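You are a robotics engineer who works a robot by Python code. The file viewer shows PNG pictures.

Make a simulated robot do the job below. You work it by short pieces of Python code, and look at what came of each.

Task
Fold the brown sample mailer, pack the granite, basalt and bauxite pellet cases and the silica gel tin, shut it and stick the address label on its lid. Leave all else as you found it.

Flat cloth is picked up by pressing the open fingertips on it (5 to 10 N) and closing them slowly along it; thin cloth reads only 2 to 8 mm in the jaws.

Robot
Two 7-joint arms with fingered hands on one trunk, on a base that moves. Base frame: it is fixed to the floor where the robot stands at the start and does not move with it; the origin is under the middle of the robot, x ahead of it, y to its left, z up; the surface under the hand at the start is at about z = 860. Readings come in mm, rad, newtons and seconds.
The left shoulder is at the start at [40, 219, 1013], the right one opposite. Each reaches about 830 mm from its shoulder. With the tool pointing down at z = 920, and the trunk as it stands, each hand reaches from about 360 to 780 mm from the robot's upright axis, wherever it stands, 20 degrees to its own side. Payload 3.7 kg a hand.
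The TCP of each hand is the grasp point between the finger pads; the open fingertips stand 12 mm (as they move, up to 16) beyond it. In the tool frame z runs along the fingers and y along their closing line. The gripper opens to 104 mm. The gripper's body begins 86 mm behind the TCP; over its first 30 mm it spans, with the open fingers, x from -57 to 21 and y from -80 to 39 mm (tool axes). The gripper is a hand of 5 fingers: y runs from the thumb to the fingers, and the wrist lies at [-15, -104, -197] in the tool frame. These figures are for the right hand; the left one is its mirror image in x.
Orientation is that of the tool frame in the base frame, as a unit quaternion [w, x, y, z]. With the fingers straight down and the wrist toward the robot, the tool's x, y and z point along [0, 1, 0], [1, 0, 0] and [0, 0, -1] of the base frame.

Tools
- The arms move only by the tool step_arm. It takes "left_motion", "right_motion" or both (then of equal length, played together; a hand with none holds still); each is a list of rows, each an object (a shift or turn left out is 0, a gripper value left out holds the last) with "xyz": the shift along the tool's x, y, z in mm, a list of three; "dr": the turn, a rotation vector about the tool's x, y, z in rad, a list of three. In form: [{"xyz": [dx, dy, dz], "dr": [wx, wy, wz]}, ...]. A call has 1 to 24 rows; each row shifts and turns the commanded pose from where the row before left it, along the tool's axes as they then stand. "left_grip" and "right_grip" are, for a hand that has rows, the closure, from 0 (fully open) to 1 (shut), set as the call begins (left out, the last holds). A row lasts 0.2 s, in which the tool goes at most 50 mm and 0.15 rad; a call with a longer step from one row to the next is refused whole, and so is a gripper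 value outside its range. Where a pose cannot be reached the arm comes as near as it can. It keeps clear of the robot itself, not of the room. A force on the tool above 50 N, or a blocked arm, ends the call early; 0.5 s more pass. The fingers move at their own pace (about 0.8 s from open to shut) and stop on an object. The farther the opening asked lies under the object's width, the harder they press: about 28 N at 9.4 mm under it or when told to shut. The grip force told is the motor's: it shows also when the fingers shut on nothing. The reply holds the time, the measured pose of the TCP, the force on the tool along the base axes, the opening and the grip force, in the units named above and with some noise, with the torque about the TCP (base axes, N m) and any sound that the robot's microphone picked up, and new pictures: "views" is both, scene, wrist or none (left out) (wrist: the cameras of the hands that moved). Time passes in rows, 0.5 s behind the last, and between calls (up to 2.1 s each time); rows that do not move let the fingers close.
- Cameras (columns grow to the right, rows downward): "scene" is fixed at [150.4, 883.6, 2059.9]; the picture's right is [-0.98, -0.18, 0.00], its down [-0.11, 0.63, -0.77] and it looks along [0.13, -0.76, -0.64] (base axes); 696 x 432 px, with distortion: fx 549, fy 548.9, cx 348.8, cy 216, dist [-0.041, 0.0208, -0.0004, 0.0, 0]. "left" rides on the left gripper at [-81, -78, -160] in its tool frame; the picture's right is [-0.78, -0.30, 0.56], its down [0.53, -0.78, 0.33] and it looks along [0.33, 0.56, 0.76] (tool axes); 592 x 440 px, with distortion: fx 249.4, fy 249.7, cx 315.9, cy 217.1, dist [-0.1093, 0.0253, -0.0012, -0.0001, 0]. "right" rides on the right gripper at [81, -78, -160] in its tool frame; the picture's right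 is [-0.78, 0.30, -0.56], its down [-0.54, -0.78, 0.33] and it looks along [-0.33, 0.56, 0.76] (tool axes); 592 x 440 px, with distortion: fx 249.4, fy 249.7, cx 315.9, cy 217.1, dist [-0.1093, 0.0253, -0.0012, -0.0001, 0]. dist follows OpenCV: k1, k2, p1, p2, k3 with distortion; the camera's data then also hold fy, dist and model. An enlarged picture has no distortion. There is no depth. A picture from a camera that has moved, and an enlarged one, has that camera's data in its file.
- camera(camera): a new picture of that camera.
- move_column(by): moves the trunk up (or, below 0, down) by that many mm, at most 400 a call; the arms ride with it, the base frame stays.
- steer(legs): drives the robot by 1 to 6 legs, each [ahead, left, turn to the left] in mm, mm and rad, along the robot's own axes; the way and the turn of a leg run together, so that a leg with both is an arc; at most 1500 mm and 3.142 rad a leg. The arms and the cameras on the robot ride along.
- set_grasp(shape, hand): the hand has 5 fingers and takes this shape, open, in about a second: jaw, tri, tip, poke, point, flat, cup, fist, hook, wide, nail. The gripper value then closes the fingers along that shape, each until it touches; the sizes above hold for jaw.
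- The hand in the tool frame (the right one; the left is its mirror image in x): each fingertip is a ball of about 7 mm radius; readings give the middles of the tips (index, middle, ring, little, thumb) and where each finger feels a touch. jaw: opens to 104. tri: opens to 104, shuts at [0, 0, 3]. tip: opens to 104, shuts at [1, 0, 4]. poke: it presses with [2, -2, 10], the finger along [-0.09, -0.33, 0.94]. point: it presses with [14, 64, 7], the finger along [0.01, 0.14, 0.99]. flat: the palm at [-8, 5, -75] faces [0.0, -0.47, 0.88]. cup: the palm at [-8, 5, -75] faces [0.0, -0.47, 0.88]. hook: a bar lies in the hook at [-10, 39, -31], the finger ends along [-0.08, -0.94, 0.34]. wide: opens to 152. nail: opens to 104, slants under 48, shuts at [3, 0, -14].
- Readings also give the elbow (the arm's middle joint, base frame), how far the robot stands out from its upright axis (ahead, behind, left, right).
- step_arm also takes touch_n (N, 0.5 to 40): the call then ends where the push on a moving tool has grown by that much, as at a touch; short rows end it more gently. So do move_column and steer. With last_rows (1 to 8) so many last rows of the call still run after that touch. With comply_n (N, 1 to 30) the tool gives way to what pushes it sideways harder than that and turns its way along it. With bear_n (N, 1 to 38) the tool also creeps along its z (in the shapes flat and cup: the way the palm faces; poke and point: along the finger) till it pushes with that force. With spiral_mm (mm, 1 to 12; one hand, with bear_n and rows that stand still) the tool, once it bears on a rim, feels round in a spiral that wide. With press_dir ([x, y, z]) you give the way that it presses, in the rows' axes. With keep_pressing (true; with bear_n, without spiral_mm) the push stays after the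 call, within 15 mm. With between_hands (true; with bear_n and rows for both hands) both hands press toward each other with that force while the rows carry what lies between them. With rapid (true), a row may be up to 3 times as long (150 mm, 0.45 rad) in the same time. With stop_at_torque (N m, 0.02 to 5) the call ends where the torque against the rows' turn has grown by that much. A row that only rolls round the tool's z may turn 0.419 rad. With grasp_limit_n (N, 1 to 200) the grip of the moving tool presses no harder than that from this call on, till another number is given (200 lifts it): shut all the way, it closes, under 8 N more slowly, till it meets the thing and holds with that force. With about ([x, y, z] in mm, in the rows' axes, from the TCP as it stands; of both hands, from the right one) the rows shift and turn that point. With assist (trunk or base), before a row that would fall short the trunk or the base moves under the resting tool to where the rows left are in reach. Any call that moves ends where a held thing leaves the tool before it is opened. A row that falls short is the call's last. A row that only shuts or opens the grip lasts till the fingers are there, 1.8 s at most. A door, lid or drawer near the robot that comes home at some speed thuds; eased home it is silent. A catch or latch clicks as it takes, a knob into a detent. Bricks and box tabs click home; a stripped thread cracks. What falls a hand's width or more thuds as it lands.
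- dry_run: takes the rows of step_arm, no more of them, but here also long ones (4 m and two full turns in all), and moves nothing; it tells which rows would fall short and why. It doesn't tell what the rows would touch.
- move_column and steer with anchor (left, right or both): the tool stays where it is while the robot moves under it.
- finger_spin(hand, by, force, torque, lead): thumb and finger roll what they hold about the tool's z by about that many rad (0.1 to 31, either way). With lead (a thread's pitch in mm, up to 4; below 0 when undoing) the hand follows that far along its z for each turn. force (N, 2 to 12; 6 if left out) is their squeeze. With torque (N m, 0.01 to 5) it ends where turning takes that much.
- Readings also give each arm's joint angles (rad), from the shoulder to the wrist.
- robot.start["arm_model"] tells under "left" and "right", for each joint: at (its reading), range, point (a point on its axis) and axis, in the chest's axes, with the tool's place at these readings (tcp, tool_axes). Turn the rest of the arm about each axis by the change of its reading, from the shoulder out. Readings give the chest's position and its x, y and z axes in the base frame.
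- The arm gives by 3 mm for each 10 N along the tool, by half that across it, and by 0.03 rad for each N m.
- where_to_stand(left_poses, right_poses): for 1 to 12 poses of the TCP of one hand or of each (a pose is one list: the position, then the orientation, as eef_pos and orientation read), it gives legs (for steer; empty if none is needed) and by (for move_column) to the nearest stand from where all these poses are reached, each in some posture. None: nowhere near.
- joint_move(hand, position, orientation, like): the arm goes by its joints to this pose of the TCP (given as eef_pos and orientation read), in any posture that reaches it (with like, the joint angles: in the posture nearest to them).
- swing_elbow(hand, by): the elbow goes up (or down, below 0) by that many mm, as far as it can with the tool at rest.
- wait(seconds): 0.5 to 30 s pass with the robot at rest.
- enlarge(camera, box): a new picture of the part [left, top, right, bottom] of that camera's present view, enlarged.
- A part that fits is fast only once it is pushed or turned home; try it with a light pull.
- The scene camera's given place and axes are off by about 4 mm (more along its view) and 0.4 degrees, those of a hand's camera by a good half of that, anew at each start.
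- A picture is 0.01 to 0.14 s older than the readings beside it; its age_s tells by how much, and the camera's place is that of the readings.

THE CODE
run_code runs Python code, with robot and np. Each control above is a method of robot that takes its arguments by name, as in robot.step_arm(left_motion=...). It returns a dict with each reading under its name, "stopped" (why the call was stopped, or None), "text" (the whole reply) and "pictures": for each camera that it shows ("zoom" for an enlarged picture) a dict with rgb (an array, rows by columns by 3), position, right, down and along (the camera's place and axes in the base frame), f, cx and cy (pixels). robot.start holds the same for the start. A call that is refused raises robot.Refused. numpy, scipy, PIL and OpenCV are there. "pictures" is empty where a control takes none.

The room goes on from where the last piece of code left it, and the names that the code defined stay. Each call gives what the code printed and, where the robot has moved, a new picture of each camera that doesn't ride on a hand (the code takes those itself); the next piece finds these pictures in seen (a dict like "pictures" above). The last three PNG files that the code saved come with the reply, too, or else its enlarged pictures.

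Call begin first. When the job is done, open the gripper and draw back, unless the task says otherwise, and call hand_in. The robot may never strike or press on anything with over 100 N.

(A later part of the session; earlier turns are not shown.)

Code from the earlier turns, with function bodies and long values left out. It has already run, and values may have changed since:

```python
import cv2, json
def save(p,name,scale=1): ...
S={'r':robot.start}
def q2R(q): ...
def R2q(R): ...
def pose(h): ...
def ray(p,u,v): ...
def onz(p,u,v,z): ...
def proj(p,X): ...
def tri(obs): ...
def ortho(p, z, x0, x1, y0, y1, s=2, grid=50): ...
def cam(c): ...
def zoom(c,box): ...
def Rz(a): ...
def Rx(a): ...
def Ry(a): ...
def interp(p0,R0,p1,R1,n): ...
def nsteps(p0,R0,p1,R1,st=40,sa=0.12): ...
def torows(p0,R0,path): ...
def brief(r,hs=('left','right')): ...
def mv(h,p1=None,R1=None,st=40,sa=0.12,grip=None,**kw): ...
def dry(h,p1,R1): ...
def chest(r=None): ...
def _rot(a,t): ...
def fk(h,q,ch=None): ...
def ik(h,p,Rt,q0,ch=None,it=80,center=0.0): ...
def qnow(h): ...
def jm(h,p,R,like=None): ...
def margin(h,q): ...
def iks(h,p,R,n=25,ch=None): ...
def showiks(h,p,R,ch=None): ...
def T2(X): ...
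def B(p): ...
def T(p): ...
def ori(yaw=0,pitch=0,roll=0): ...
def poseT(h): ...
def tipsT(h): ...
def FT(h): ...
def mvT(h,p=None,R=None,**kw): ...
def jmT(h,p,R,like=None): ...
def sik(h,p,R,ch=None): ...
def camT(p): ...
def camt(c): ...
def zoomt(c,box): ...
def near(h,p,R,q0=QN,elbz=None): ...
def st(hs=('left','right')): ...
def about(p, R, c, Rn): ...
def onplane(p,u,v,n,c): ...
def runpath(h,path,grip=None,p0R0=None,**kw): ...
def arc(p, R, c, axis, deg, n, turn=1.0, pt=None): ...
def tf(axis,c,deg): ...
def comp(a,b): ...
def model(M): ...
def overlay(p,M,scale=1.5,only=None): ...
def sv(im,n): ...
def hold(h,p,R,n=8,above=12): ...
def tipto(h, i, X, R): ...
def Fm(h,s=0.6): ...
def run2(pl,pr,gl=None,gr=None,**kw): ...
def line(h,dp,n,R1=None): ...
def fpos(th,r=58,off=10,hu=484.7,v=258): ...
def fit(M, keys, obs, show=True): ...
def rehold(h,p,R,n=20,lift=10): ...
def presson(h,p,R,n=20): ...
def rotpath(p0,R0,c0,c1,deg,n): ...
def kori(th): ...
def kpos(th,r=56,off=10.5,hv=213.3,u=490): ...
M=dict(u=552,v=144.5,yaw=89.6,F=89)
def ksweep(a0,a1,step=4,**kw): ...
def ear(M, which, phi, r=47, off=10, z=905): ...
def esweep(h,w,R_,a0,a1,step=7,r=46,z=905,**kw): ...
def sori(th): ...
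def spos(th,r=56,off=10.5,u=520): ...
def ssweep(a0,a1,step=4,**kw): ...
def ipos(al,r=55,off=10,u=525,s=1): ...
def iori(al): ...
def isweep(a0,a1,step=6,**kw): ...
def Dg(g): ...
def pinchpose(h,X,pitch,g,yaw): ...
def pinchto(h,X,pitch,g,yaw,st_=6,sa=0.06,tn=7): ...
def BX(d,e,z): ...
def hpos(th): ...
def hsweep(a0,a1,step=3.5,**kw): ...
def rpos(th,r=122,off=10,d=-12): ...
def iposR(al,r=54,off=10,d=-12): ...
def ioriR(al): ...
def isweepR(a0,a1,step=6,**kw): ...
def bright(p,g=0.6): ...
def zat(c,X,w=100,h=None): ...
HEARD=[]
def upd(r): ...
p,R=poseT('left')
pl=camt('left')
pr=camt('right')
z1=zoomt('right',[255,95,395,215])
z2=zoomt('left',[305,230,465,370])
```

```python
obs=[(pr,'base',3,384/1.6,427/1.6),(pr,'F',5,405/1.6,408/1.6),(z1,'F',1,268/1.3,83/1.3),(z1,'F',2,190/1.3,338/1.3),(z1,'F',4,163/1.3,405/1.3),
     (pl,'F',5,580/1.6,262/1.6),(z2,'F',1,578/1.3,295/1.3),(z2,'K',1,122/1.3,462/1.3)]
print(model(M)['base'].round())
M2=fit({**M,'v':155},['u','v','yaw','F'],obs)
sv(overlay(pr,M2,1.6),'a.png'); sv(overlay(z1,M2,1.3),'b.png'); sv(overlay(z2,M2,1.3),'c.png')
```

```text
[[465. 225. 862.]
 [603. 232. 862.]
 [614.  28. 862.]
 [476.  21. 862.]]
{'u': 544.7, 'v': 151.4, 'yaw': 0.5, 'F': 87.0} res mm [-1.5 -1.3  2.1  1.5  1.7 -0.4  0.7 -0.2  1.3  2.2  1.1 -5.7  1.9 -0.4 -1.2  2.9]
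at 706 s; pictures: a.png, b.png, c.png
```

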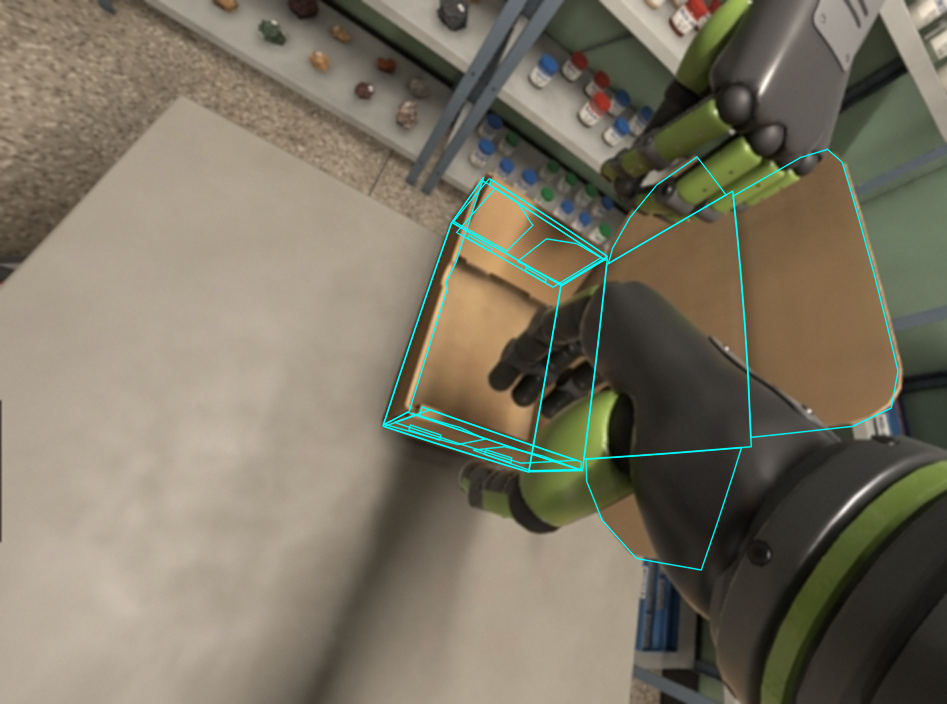

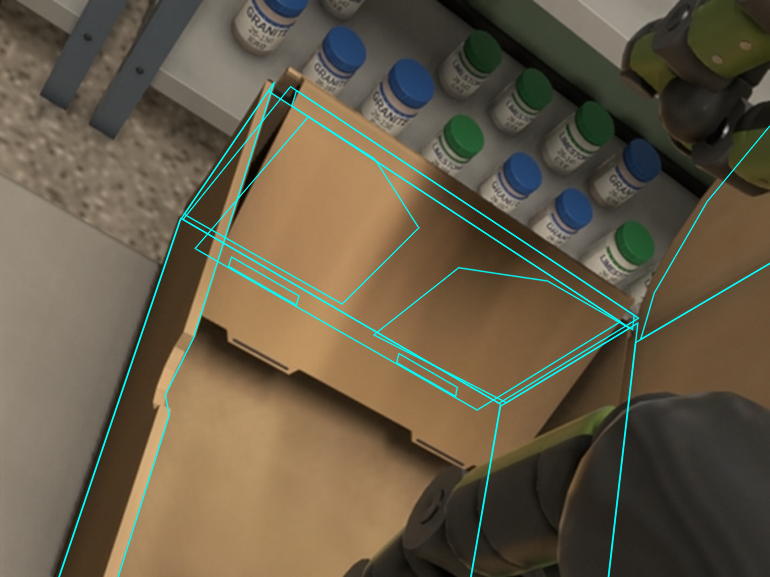

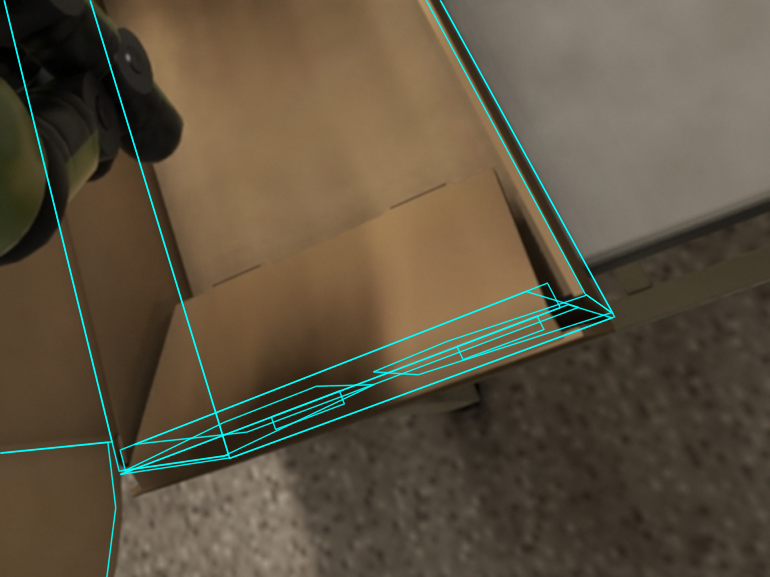

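```python
M={**M,'u':544.7,'v':150.5,'yaw':0.5}
R=ori(88,-3)
near('right',BX(-3,-99,915),R,qnow('right'))
r=mvT('right',BX(-3,-99,975),R,st=12,grip=0.65); st('right')
r=mvT('right',BX(-3,-99,912),R,st=5,touch_n=4); st('right')
print(tipsT('right').round(1))
r=mvT('right',BX(-3,-157,912),R,st=4,touch_n=5); st('right')
print(tipsT('right').round(1))
r=mvT('right',BX(-3,-147,912),R,st=4); 
r=mvT('right',BX(-3,-147,985),R,st=10); st('right')
pl=camt('left'); pr=camt('right')
M1={**M,'v':106}
sv(overlay(pr,M1,1.6,only=['base','F','K']),'a.png'); sv(overlay(pl,M1,1.6,only=['base','F','K']),'b.png')
```

```text
right [ 1.457  0.541 -1.446  1.397  1.757 -1.095 -0.544] err 0.0 0.000 m 0.91 elb [ 393. -288. 1106.]
right jaw p [543.2  53.2 975.4] z [ 0.   -0.06 -1.  ] y [ 0.04  1.   -0.06] F [-0.7  0.4 -0.3] gap 37.2 gf 0.1 idx [538.1  78.2 969.3] th [542.3  26.8 973.4] qm 0.80 elb [ 392. -286. 1134.]
right jaw p [542.7  51.9 913.3] z [-0.01 -0.05 -1.  ] y [ 0.03  1.   -0.05] F [ 0.6 -0.4  0.2] gap 37.2 gf 0.1 idx [537.3  76.9 907.4] th [542.1  25.6 911.1] qm 0.91 elb [ 390. -288. 1104.]
[[537.3  76.9 907.4]
 [554.3  76.6 907.2]
 [570.6  77.1 911.7]
 [585.8  79.6 923.3]
 [542.1  25.6 911.1]]
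right jaw p [543.9  -7.3 910.8] z [-0.   -0.05 -1.  ] y [ 0.03  1.   -0.05] F [-1.   0.5  0.6] gap 37.4 gf 0.1 idx [538.5  17.7 904.8] th [543.2 -33.7 908.7] qm 0.88 elb [ 373. -335. 1101.]
[[538.5  17.7 904.8]
 [555.9  18.  905.3]
 [571.7  17.8 909.1]
 [586.9  20.4 920.7]
 [543.2 -33.7 908.7]]
right jaw p [543.    4.3 983.9] z [-0.   -0.05 -1.  ] y [ 0.03  1.   -0.05] F [-0.  -0.7  0.3] gap 37.4 gf 0.1 idx [537.6  29.3 977.9] th [542.4 -22.1 981.8] qm 0.77 elb [ 382. -324. 1141.]
at 717 s; pictures: scene, a.png, b.png
```

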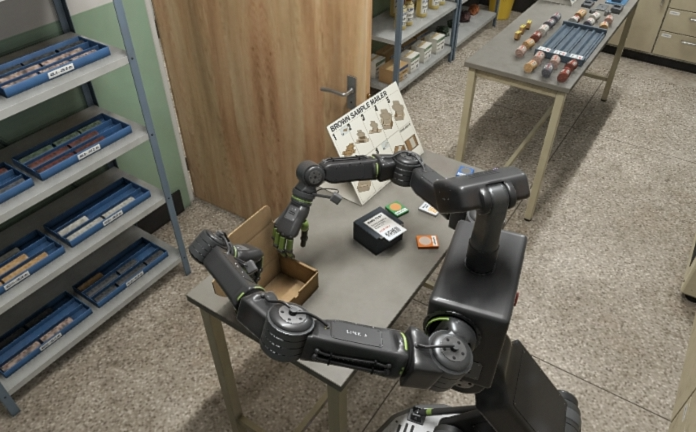

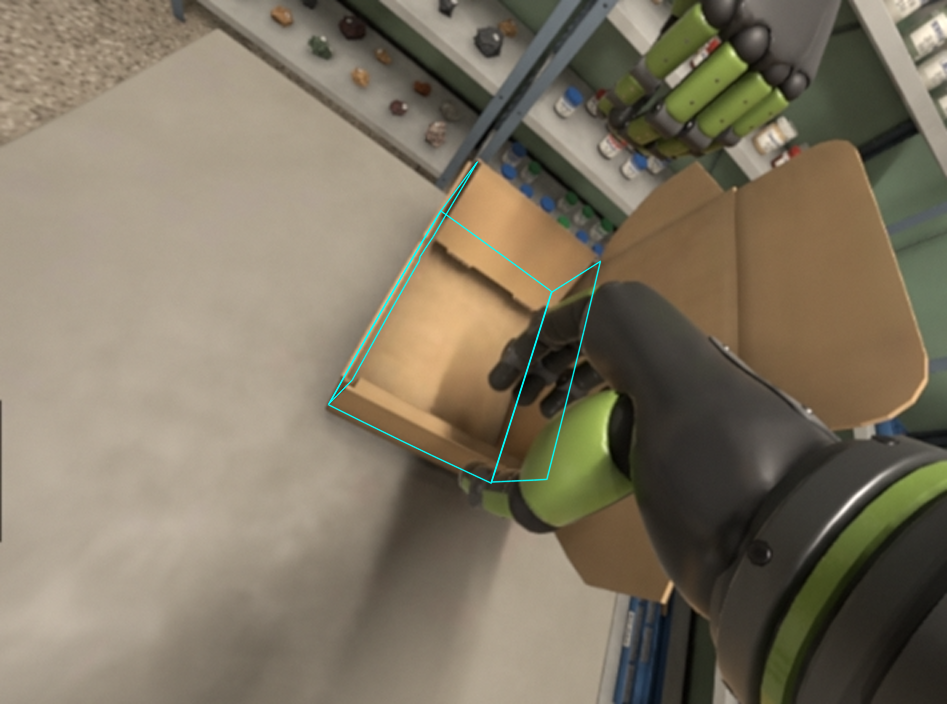

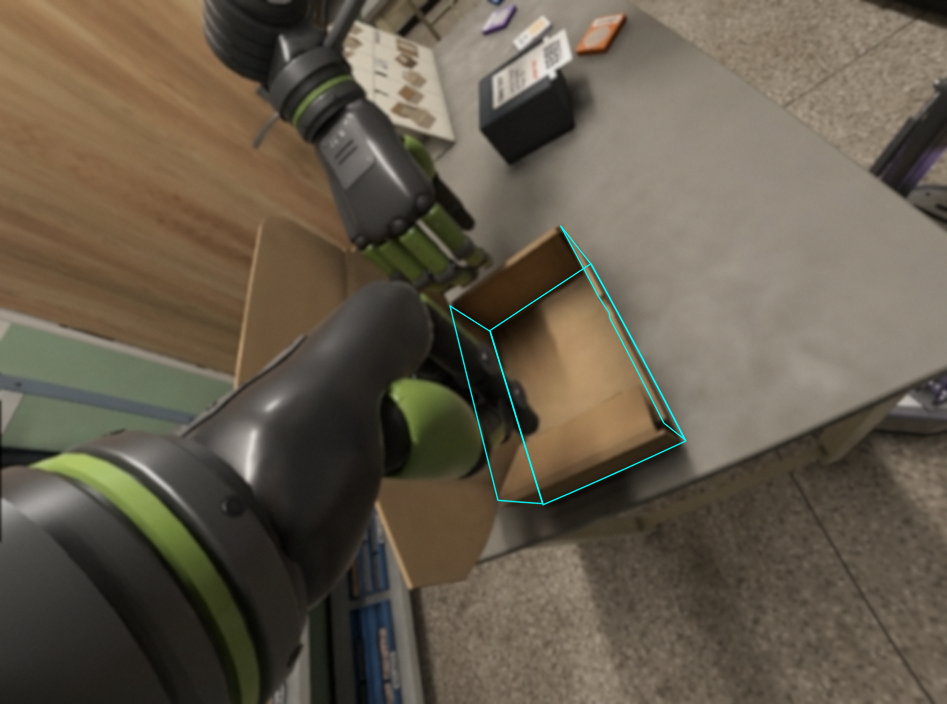

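```python
M={**M,'u':544.7,'v':105.0,'yaw':0.5}
Rr=ori(70,3)
r=mvT('right',BX(-8,-45,985),Rr,st=12,grip=1.0)
r=mvT('right',BX(-8,-45,890),Rr,st=8,touch_n=4); st('right')
presson('right',BX(-8,-45,874),Rr,22)
Rl=ori(-89.5,0)
r=mvT('left',BX(-10,99,985),Rl,st=12,grip=0.3); 
r=mvT('left',BX(-10,99,893),Rl,st=5,touch_n=3); st('left'); print(tipsT('left').round(1))
pl=camt('left'); pr=camt('right')
save(pr,'a.png',1.6); save(pl,'b.png',1.6)
```

```text
right jaw p [536.7  60.3 889.3] z [ 0.02  0.05 -1.  ] y [0.35 0.94 0.05] F [-1.1 -0.3  0.4] gap 0.0 gf 28.0 idx [531.9  68.2 885.1] th [537.7  63.  889.9] qm 0.91 elb [ 381. -317. 1098.]
right jaw p [539.   62.4 873.5] z [ 0.02  0.07 -1.  ] y [0.34 0.94 0.07] F [-3.2 -4.1 21.9] gap 0.0 gf 27.7 idx [534.2  69.4 871.3] th [541.   65.1 873.3] qm 0.94 elb [ 378. -312. 1080.]
  >> left_mean force: [0.06, 0.19, 0.08] | right_mean force: [-2.84, -1.83, 18.2] | right_still pressing with: 22
left jaw p [533.4 205.7 895.3] z [ 0. -0. -1.] y [ 0.01 -1.    0.  ] F [0.2 0.1 0.4] gap 72.5 gf 0.0 idx [528.2 162.7 891.1] th [532.9 249.3 892.2] qm 0.65 elb [ 270.  382. 1151.]
  >> left_touch: [[-6.4, 38.3, 7.8], -, -, -, -] | right_still pressing with: 22
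[[528.2 162.7 891.1]
 [545.  161.7 891. ]
 [561.5 162.2 895. ]
 [575.7 161.4 908.2]
 [532.9 249.3 892.2]]
at 734 s; pictures: scene, a.png, b.png
```

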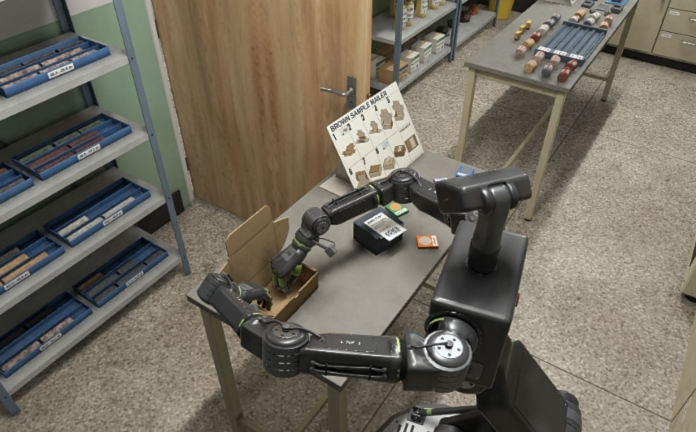

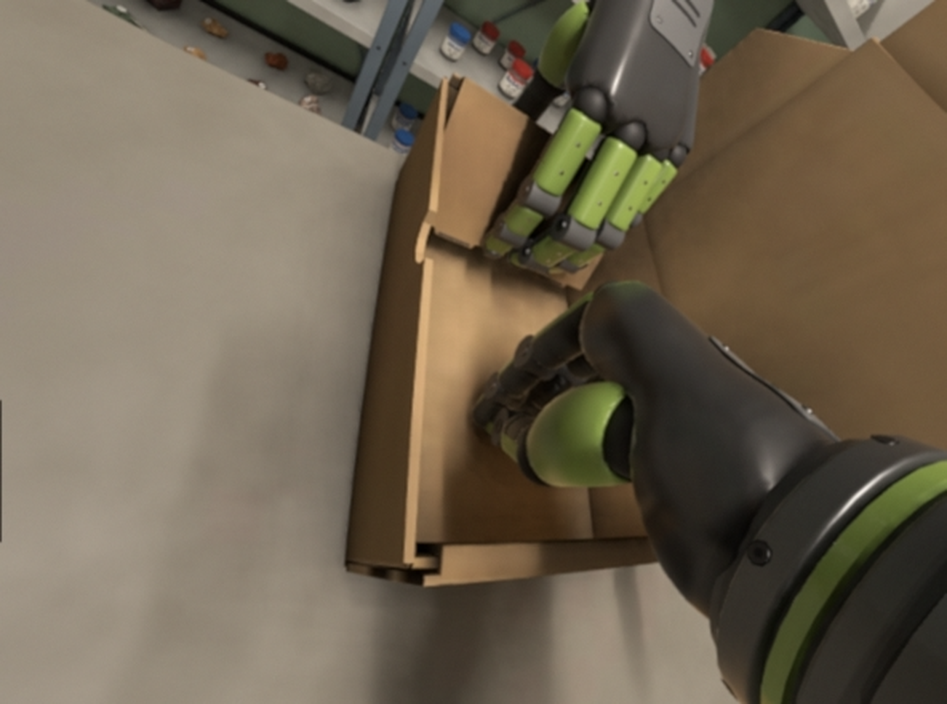

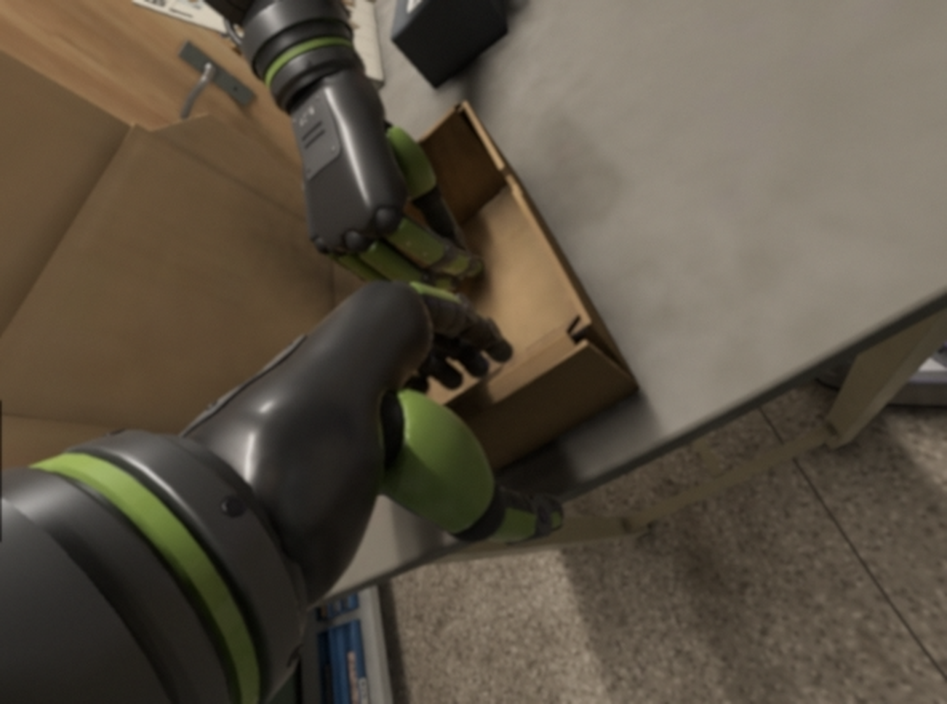

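```python
def heard(r): return [l for l in r['text'].split('\n') if any(k in l for k in('sound','click','heard'))]
for g,e in ((.6,113.5),(.68,113),(.77,112.5),(.84,112)):
    s_=pinchto('left',BX(-10,e,891),0,g,-89.5,st_=5,tn=9)
    r=upd(robot.step_arm(left_motion=[{}]*3)); print('   F',FT('left').round(1),'gap',r['left_finger_gap'],'gf',r['left_grasp_force'],r.get('left_touch'))
    if s_: break
pl=camt('left'); pr=camt('right')
save(zoomt('right',[240,30,420,190]),'a.png',1.3); save(pl,'b.png',1.6)
```

```text
pitch 0 g 0.6 th [532.9 213.5 890.2] idx [527.8 165.  888.8] mid [544.3 162.7 887. ] F [-0.1  4.  -0.6] gap 40.3 gf 5.3  []
   F [-0.4  0.6  1.1] gap 39.5 gf 0.7 [None, None, None, None, [-0.4, -19.9, 2.5]]
pitch 0 g 0.68 th [532.5 216.2 892. ] idx [527.  183.6 890.8] mid [544.2 179.3 889.5] F [ 0.2  7.6 -0.6] gap 30.4 gf 7.7  []
   F [ 0.4 -0.1  0.7] gap 31.2 gf 0.5 [None, None, None, None, [-0.4, -15.8, 3.0]]
pitch 0 g 0.77 th [532.4 213.8 889. ] idx [528.7 191.2 889.4] mid [545.2 187.1 888.2] F [ 0.3  8.7 -2.6] gap 24.7 gf 12.6  []
   F [0.1 1.3 0.5] gap 25.1 gf 3.3 [None, None, [26.7, 9.5, 1.8], None, [-1.4, -11.6, 3.5]]
pitch 0 g 0.84 th [533.6 213.5 890.2] idx [529.  194.5 889.5] mid [544.6 193.5 890.2] F [ 0.   6.  -2.1] gap 17.1 gf 13.1  []
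   F [ 0.6 -0.9  0.9] gap 18.5 gf 0.1 [None, [10.6, 9.9, 5.8], None, None, None]
at 742 s; pictures: scene, a.png, b.png
```

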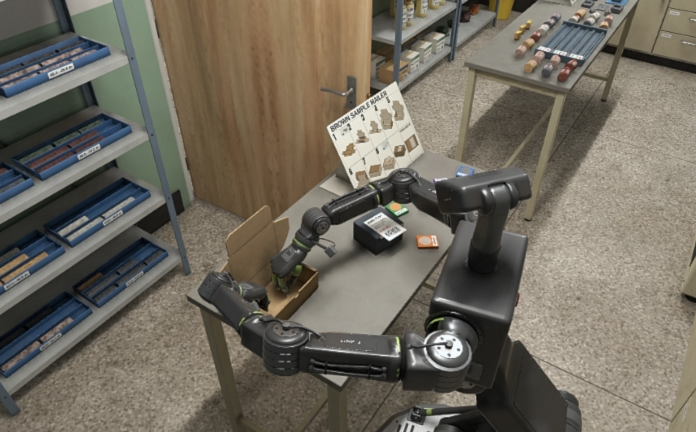

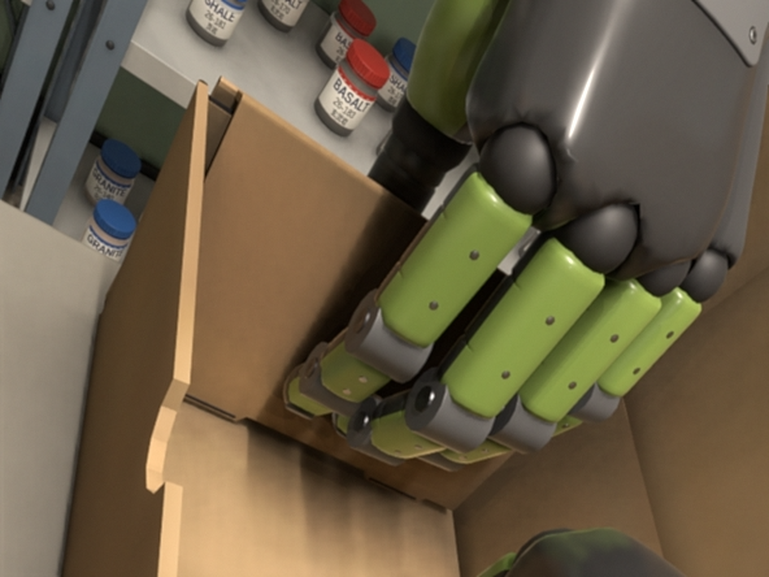

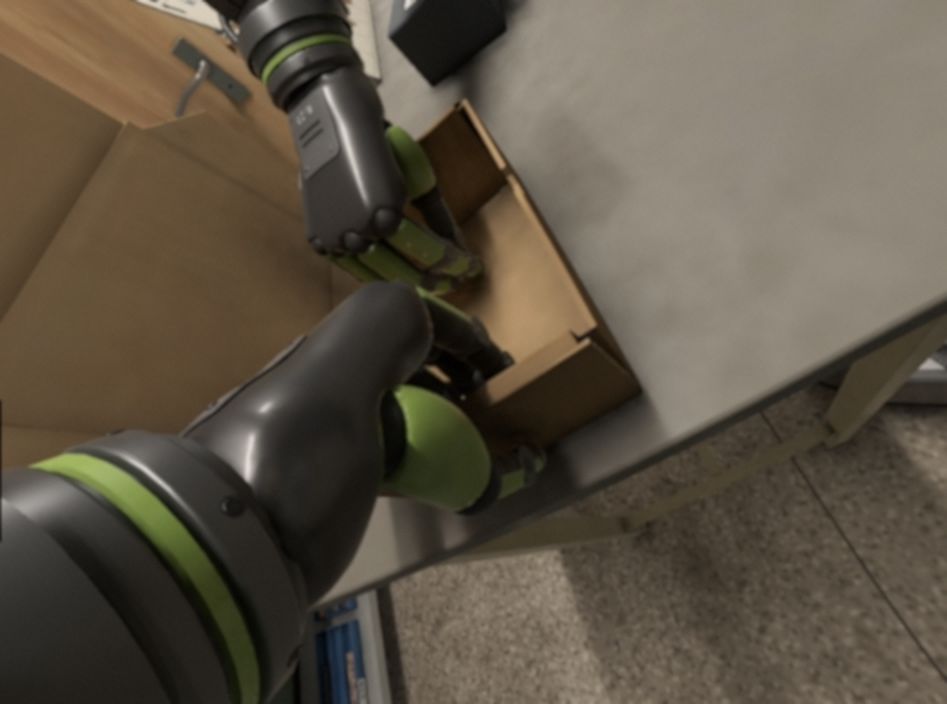

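```python
for g in (.92,1.0):
    r=mvT('left',BX(-10,100.5,893),Rl,st=3,grip=g)
    print(heard(r))
    r=upd(robot.step_arm(left_motion=[{}]*5)); print('g',g,'F',FT('left').round(1),'gap',r['left_finger_gap'],'gf',r['left_grasp_force'],r.get('left_touch'),heard(r))
    print(tipsT('left').round(1), poseT('left')[0])
save(zoomt('right',[240,30,420,190]),'a.png',1.3)
```

```text
[]
g 0.92 F [-1.  -1.3  0.3] gap 11.4 gf 9.7 [[-6.1, 6.0, 2.5], [10.9, 6.1, 3.6], [28.7, 6.2, 0.9], [42.2, 5.6, -12.4], [-1.4, -2.5, 1.3]] []
[[526.7 197.2 890.7]
 [544.  195.8 890.9]
 [560.7 196.8 893.1]
 [575.3 197.4 905.3]
 [532.2 216.8 891.8]] [533.178 207.74  893.5  ]
[]
g 1.0 F [-1.1  3.1  1.3] gap 8.1 gf 28.1 [[-5.4, 5.7, 2.9], [11.3, 6.1, 2.1], [28.1, 6.3, 0.8], [41.6, 6.0, -12.6], [0.2, -3.6, 2.0]] []
[[528.8 196.3 889.8]
 [545.4 196.6 889.3]
 [562.2 195.2 890.9]
 [576.8 195.7 904.4]
 [533.7 214.8 890.7]] [534.163 206.204 892.4  ]
at 746 s; pictures: scene, a.png
```

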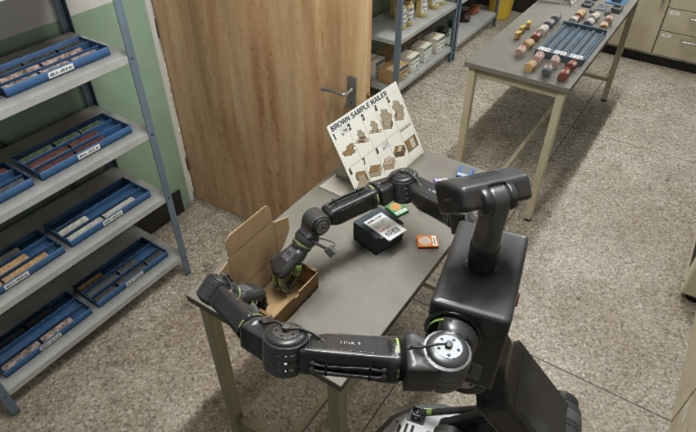

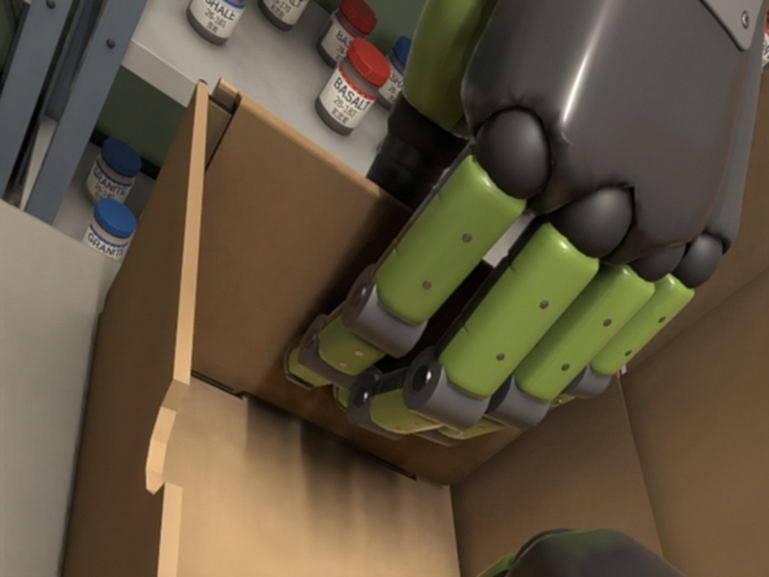

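```python
za=zoomt('right',[270,120,350,180])
print(HEARD[-8:])
r=mvT('left',BX(-10,101.5,892),Rl,st=1); print(heard(r))
r=upd(robot.step_arm(left_motion=[{}]*4)); print('F',FT('left').round(1),'gap',r['left_finger_gap'],heard(r))
r=upd(robot.step_arm(left_motion=[{}]*6,left_grip=0.85)); print('F',FT('left').round(1),'gap',r['left_finger_gap'],heard(r))
zb=zoomt('right',[270,120,350,180])
save(za,'a.png',1.3); save(zb,'b.png',1.3)
```

```text
[]
[]
F [0.7 2.8 0.7] gap 8.1 []
F [ 0.5 -0.3  0.5] gap 14.8 []
at 750 s; pictures: scene, a.png, b.png
```

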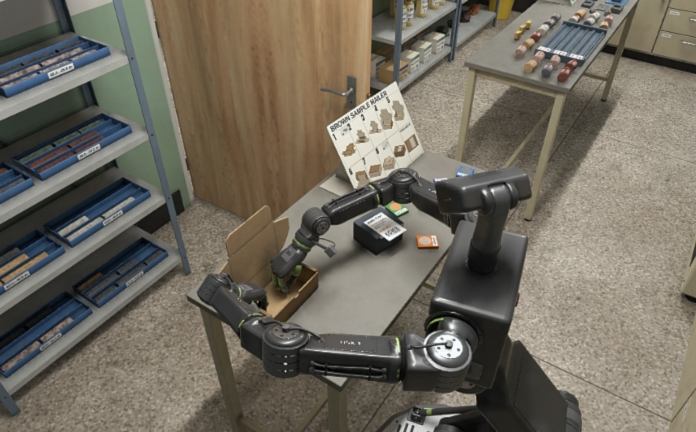

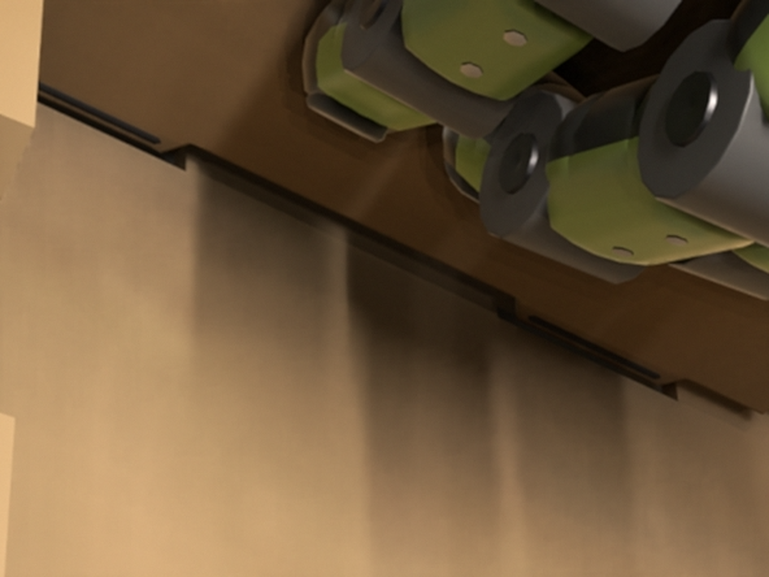

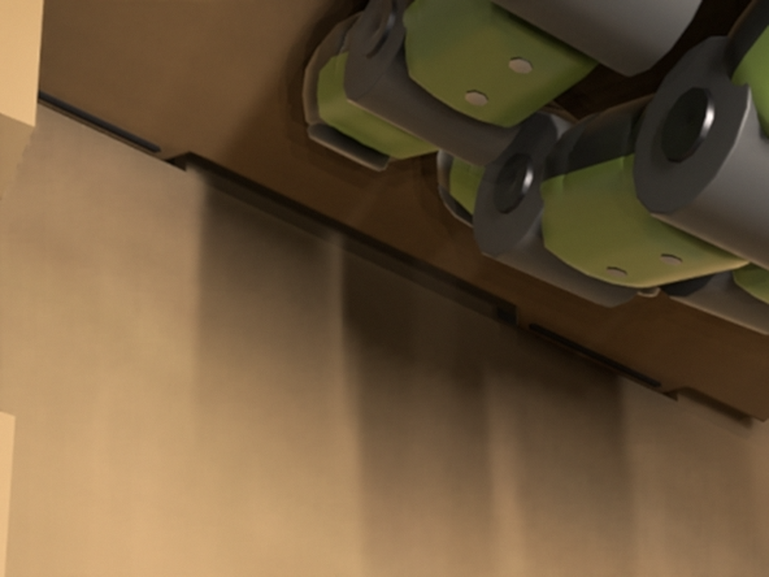

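```python
r=upd(robot.step_arm(left_motion=[{}]*5,left_grip=1.0)); print('F',FT('left').round(1),'gap',r['left_finger_gap'],heard(r))
p0=BX(-10,101.5,892)
ims=[]
for dz in (1.5,3,4.5,6):
    r=mvT('left',p0-[0,0,dz],Rl,st=0.75); h1=heard(r)
    r=upd(robot.step_arm(left_motion=[{}]*3)); F=FT('left')
    print(dz,'F',F.round(1),'gap',r['left_finger_gap'],h1,heard(r),poseT('left')[0].round(1))
    if F[2]>14: break
za=zoomt('right',[270,120,350,180]); save(za,'a.png',1.3)
save(zoomt('right',[255,35,335,95]),'b.png',1.3)
```

```text
F [-1.1 -1.3  0.6] gap 3.8 []
1.5 F [-4.  -2.6  4.2] gap 3.4 [] [] [533.5 204.4 893.3]
3 F [-0.7 -5.7  9. ] gap 3.4 [] [] [535.2 206.5 892.8]
4.5 F [-2.6 -2.6 16.7] gap 4.3 [] [] [533.  205.8 890.2]
at 758 s; pictures: scene, a.png, b.png
```

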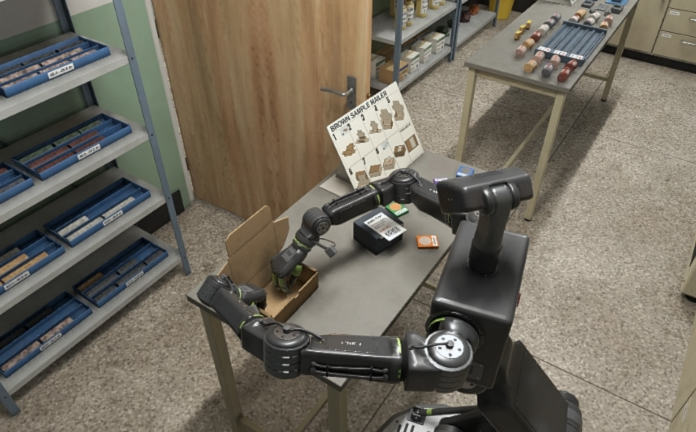

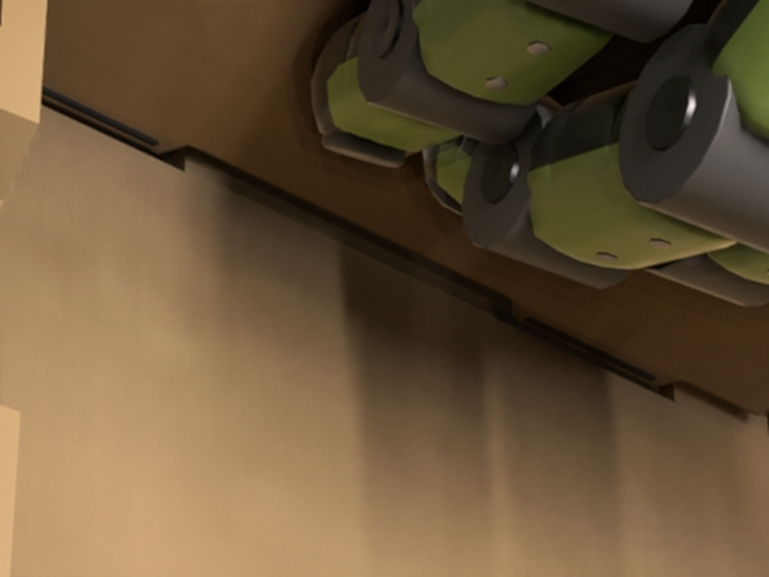

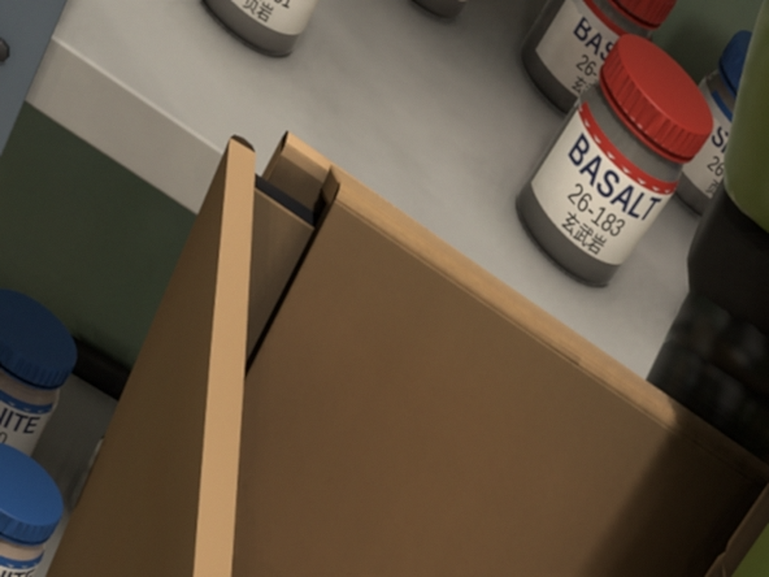

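```python
print(tipsT('left').round(1), S['r'].get('left_touch'))
r=upd(robot.step_arm(left_motion=[{}]*6,left_grip=0.85)); print('F',FT('left').round(1),'gap',r['left_finger_gap'],heard(r))
print(r['text'])
za=zoomt('right',[270,120,350,180]); save(za,'a.png',1.3)
save(zoomt('right',[255,35,335,95]),'b.png',1.3)
save(camt('right'),'c.png',1.6)
```

```text
[[530.9 196.8 886.3]
 [545.3 195.5 887.3]
 [560.8 196.1 890.3]
 [576.3 195.6 903. ]
 [534.2 214.3 888.2]] [[-2.0, 5.1, 4.0], [12.0, 5.9, 3.8], [27.9, 5.3, 0.3], [43.2, 6.6, -12.9], [1.5, -4.3, 1.9]]
F [ 0.2 -0.   0.2] gap 14.7 []
time_s: 761.1
left_eef_pos: [571.3, -21.1, 890.6]
left_orientation: [0.005, 0.979, -0.202, 0.001]
left_wrist_force: [0.2, -0.1, 0.2]
left_mean force: [-0.28, 0.18, 0.22]
left_wrist_torque: [0.01, 0.02, 0.03]
left_finger_gap: 14.7
left_grasp_force: 0.1
left_shape: jaw
left_fingertips: [[-5.9, 13.7, 4.2], [11.1, 14.8, 3.9], [27.9, 15.9, 0.1], [42.5, 17.5, -13.2], [-0.3, -15.6, 2.8]]
left_joint angles: [1.627, 0.375, -1.901, 0.934, -0.674, 1.208, 1.684]
left_elbow: [396.6, 245.9, 1145.9]
right_eef_pos: [522.1, -152.7, 873.0]
right_orientation: [0.013, 0.367, 0.929, 0.034]
right_wrist_force: [-2.4, -1.8, 21.6]
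right_mean force: [-1.97, -0.97, 22.8]
right_still pressing with: 22
right_wrist_torque: [0.14, 0.04, 0.01]
right_finger_gap: 0.0
right_grasp_force: 27.7
right_shape: jaw
right_fingertips: [[6.9, 3.5, 3.2], [-11.7, 1.1, 2.9], [-27.5, 4.6, -0.3], [-41.6, 5.4, -12.2], [-0.9, 3.2, 0.4]]
right_joint angles: [1.363, 0.614, -1.503, 1.571, 1.454, -0.803, -0.079]
right_elbow: [226.1, -437.4, 1082.1]
left joints allow a turn about the tool's z of: [0.524, -0.873]
trunk travel left (down, up): [-373.0, 99.0]
robot x, y, heading: [-2.9, 1.1, -0.188]
stands out: [650.0, 361.0, 392.0, 454.0]
chest position: [0.1, -0.2, 1135.7]
chest axes: [[0.9812, -0.1932, -0.0003], [0.1932, 0.9812, 0.0002], [0.0003, -0.0002, 1.0]]
at 761 s; pictures: scene, a.png, b.png, c.png
```

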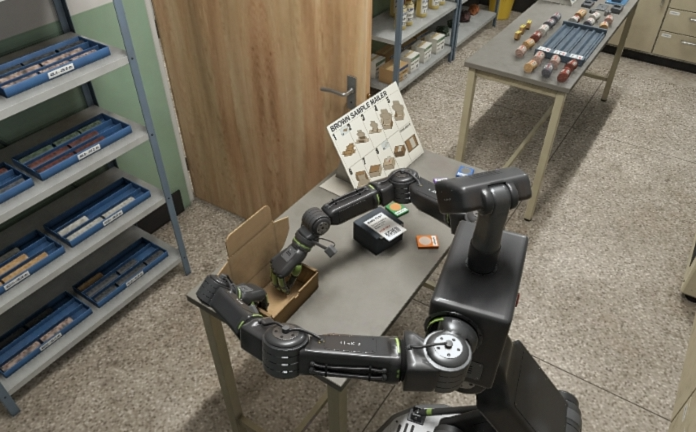

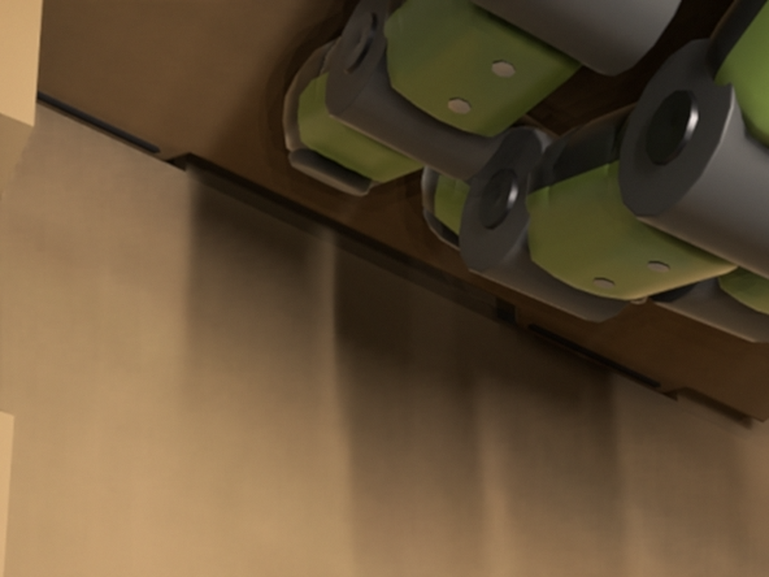

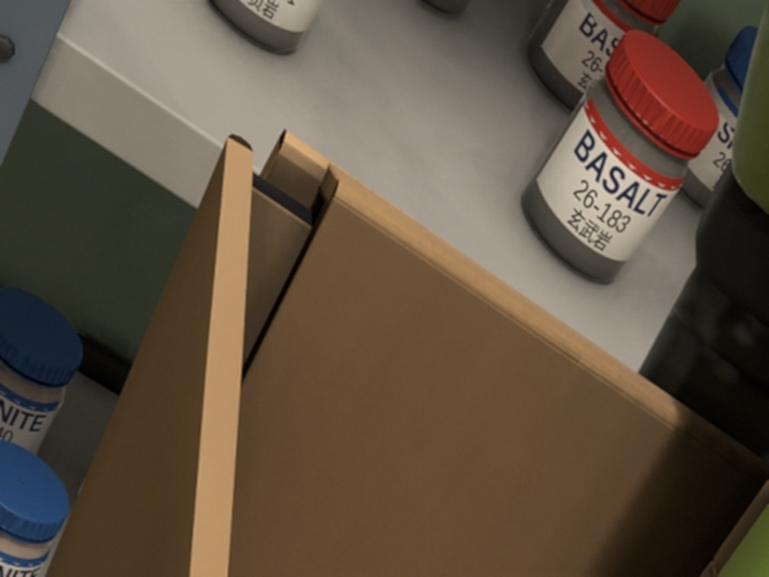

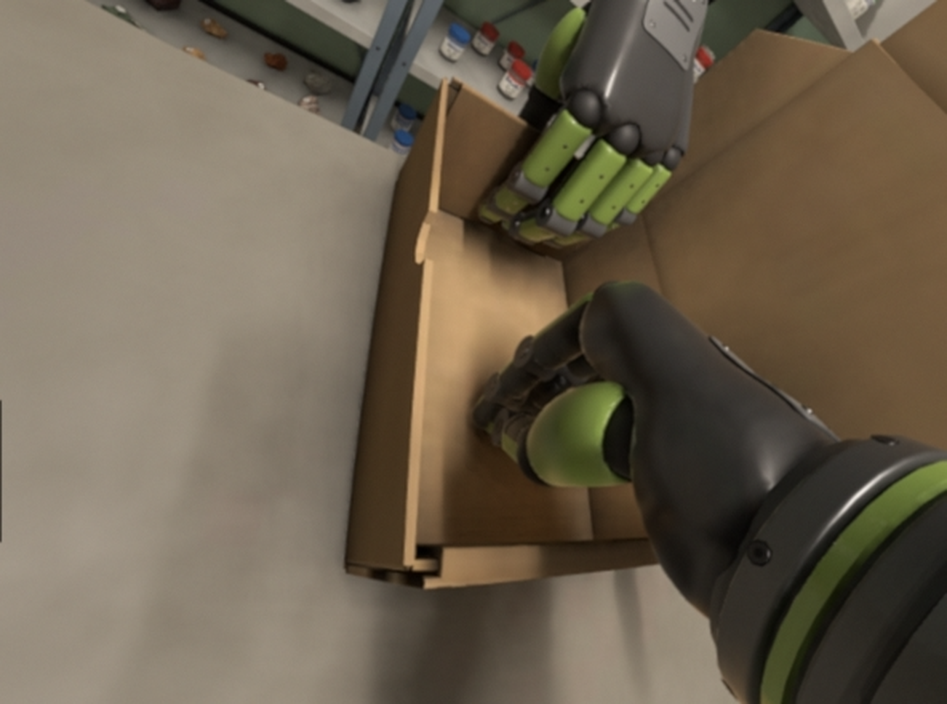

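```python
r=upd(robot.step_arm(left_motion=[{}]*4,left_grip=0.65)); print(heard(r))
r=mvT('left',BX(-10,101,990),Rl,st=10); st('left')
zl=zoomt('right',[265,115,365,190]); save(zl,'a.png',1.5)
r=mvT('right',BX(-8,-45,1000),Rr,st=12); 
r=mvT('right',BX(-30,-150,1030),Rr,st=20); st('right')
Rm=ori(-69,3)
near('left',BX(-6,43,876),Rm,qnow('left'))
r=mvT('left',BX(-8,43,990),Rm,st=15,grip=1.0)
r=mvT('left',BX(-8,43,878),Rm,st=8,touch_n=3); st('left')
zr=zoomt('left',[2*315.9-365,115,2*315.9-265,190]); sv(cv2.resize(zr['rgb'][:,::-1],None,fx=1.5,fy=1.5),'b.png')
save(camt('left'),'c.png',1.6)
```

```text
[]
left jaw p [534.3 208.6 978.1] z [-0.01  0.01 -1.  ] y [ 0.03 -1.   -0.01] F [-0.3 -0.3  0.6] gap 34.4 gf 0.0 idx [529.  183.4 973.8] th [533.8 234.5 975. ] qm 0.68 elb [ 265.  379. 1190.]
  >> right_still pressing with: 22
right jaw p [ 516.9  -46.7 1029.4] z [ 0.01  0.05 -1.  ] y [0.34 0.94 0.05] F [0.5 0.2 0.3] gap 0.0 gf 27.9 idx [ 512.2  -39.6 1025.6] th [ 519.2  -43.6 1029.9] qm 0.73 elb [ 337. -401. 1147.]
left [ 1.661  0.401 -1.992  1.228 -0.751  0.742  2.152] err 0.0 0.000 m 0.57 elb [ 266.  393. 1159.]
left jaw p [535.7 148.8 878.2] z [ 0.02 -0.05 -1.  ] y [ 0.36 -0.93  0.05] F [ 0.5 -0.4  0.9] gap 0.1 gf 28.2 idx [532.  142.1 874.5] th [536.3 147.9 878.1] qm 0.58 elb [ 261.  400. 1156.]
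at 776 s; pictures: scene, a.png, b.png, c.png
```

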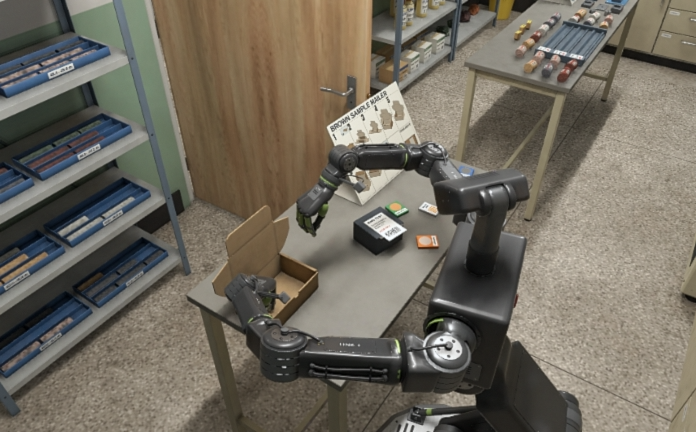

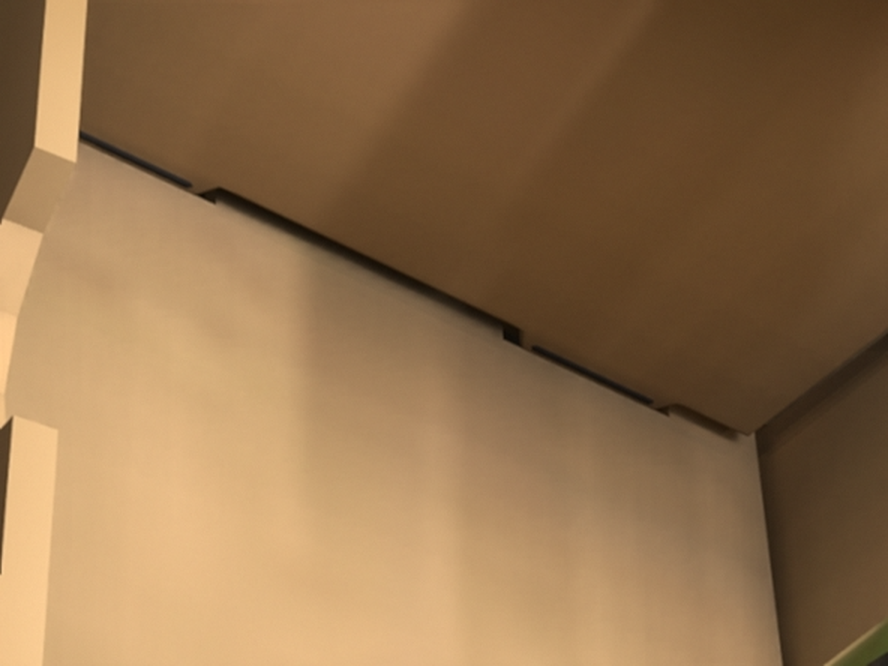

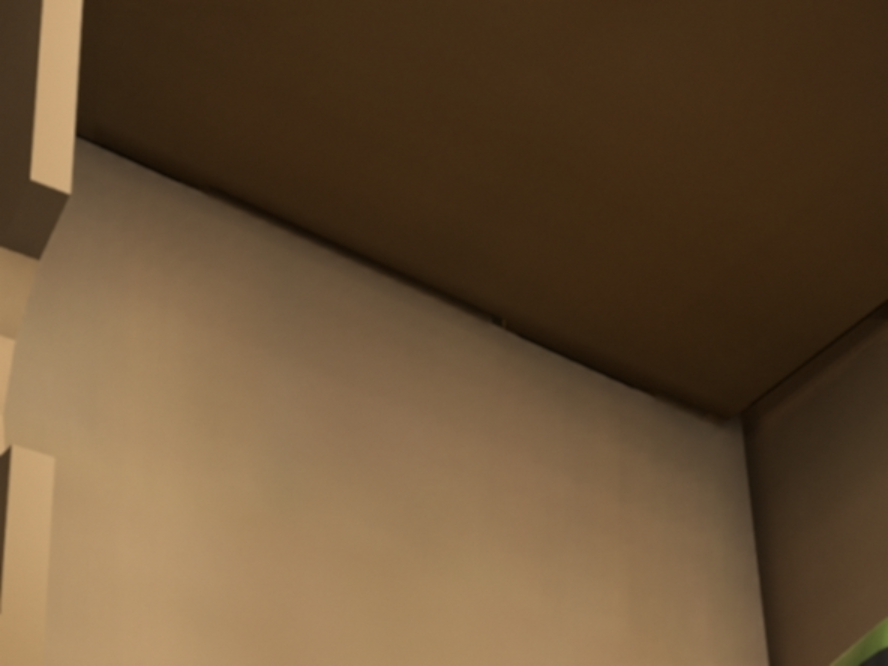

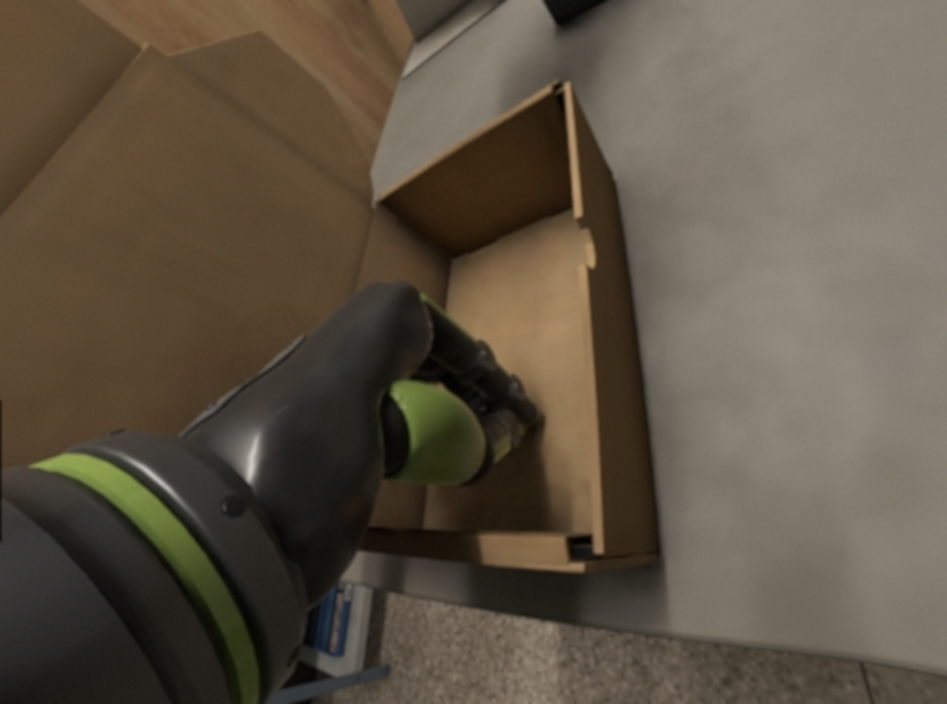

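```python
save(zoomt('left',[330,315,410,375]),'a.png',1.3)
r=mvT('left',BX(-8,43,1020),Rm,st=15)
r=mvT('left',BX(-25,90,1040),Rm,st=15)
r=upd(robot.set_grasp(shape='flat',hand='left')); print(r['left_fingertips'], r['left_finger_gap'])
tp=np.array(r['left_fingertips']); n=np.array([0,-.47,.88]); pal=np.array([8,5,-75.])
print('tips below palm plane',((tp-pal)@n).round(1),'along',((tp-pal)@np.array([0,.88,.47])).round(1))
for yaw in (-90,-75,-60,-45):
    R=ori(yaw,28); p=BX(-15,98,938)-R@pal
    near('left',p,R,qnow('left'))
```

```text
[[-11.9, 91.3, -19.0], [10.5, 102.9, -15.9], [32.2, 91.1, -18.4], [57.2, 68.4, -28.0], [-43.2, 54.4, -45.7]] 95.9
tips below palm plane [ 8.7  6.   9.3 11.6  2.6] along [102.3 113.9 102.4  77.9  57.2]
left [ 1.362  0.434 -1.641  0.845 -0.43   1.278  1.431] err 0.0 0.000 m 0.73 elb [ 254.  397. 1066.]
left [ 1.347  0.589 -1.629  1.147 -0.467  0.905  1.599] err 0.0 0.000 m 0.94 elb [ 224.  436. 1067.]
left [ 1.346  0.692 -1.651  1.383 -0.567  0.541  1.815] err 0.0 0.000 m 0.91 elb [ 201.  459. 1070.]
left [ 1.454  0.732 -1.837  1.571 -0.783  0.15   2.21 ] err 0.0 0.000 m 0.73 elb [ 195.  469. 1095.]
at 781 s; pictures: scene, a.png
```

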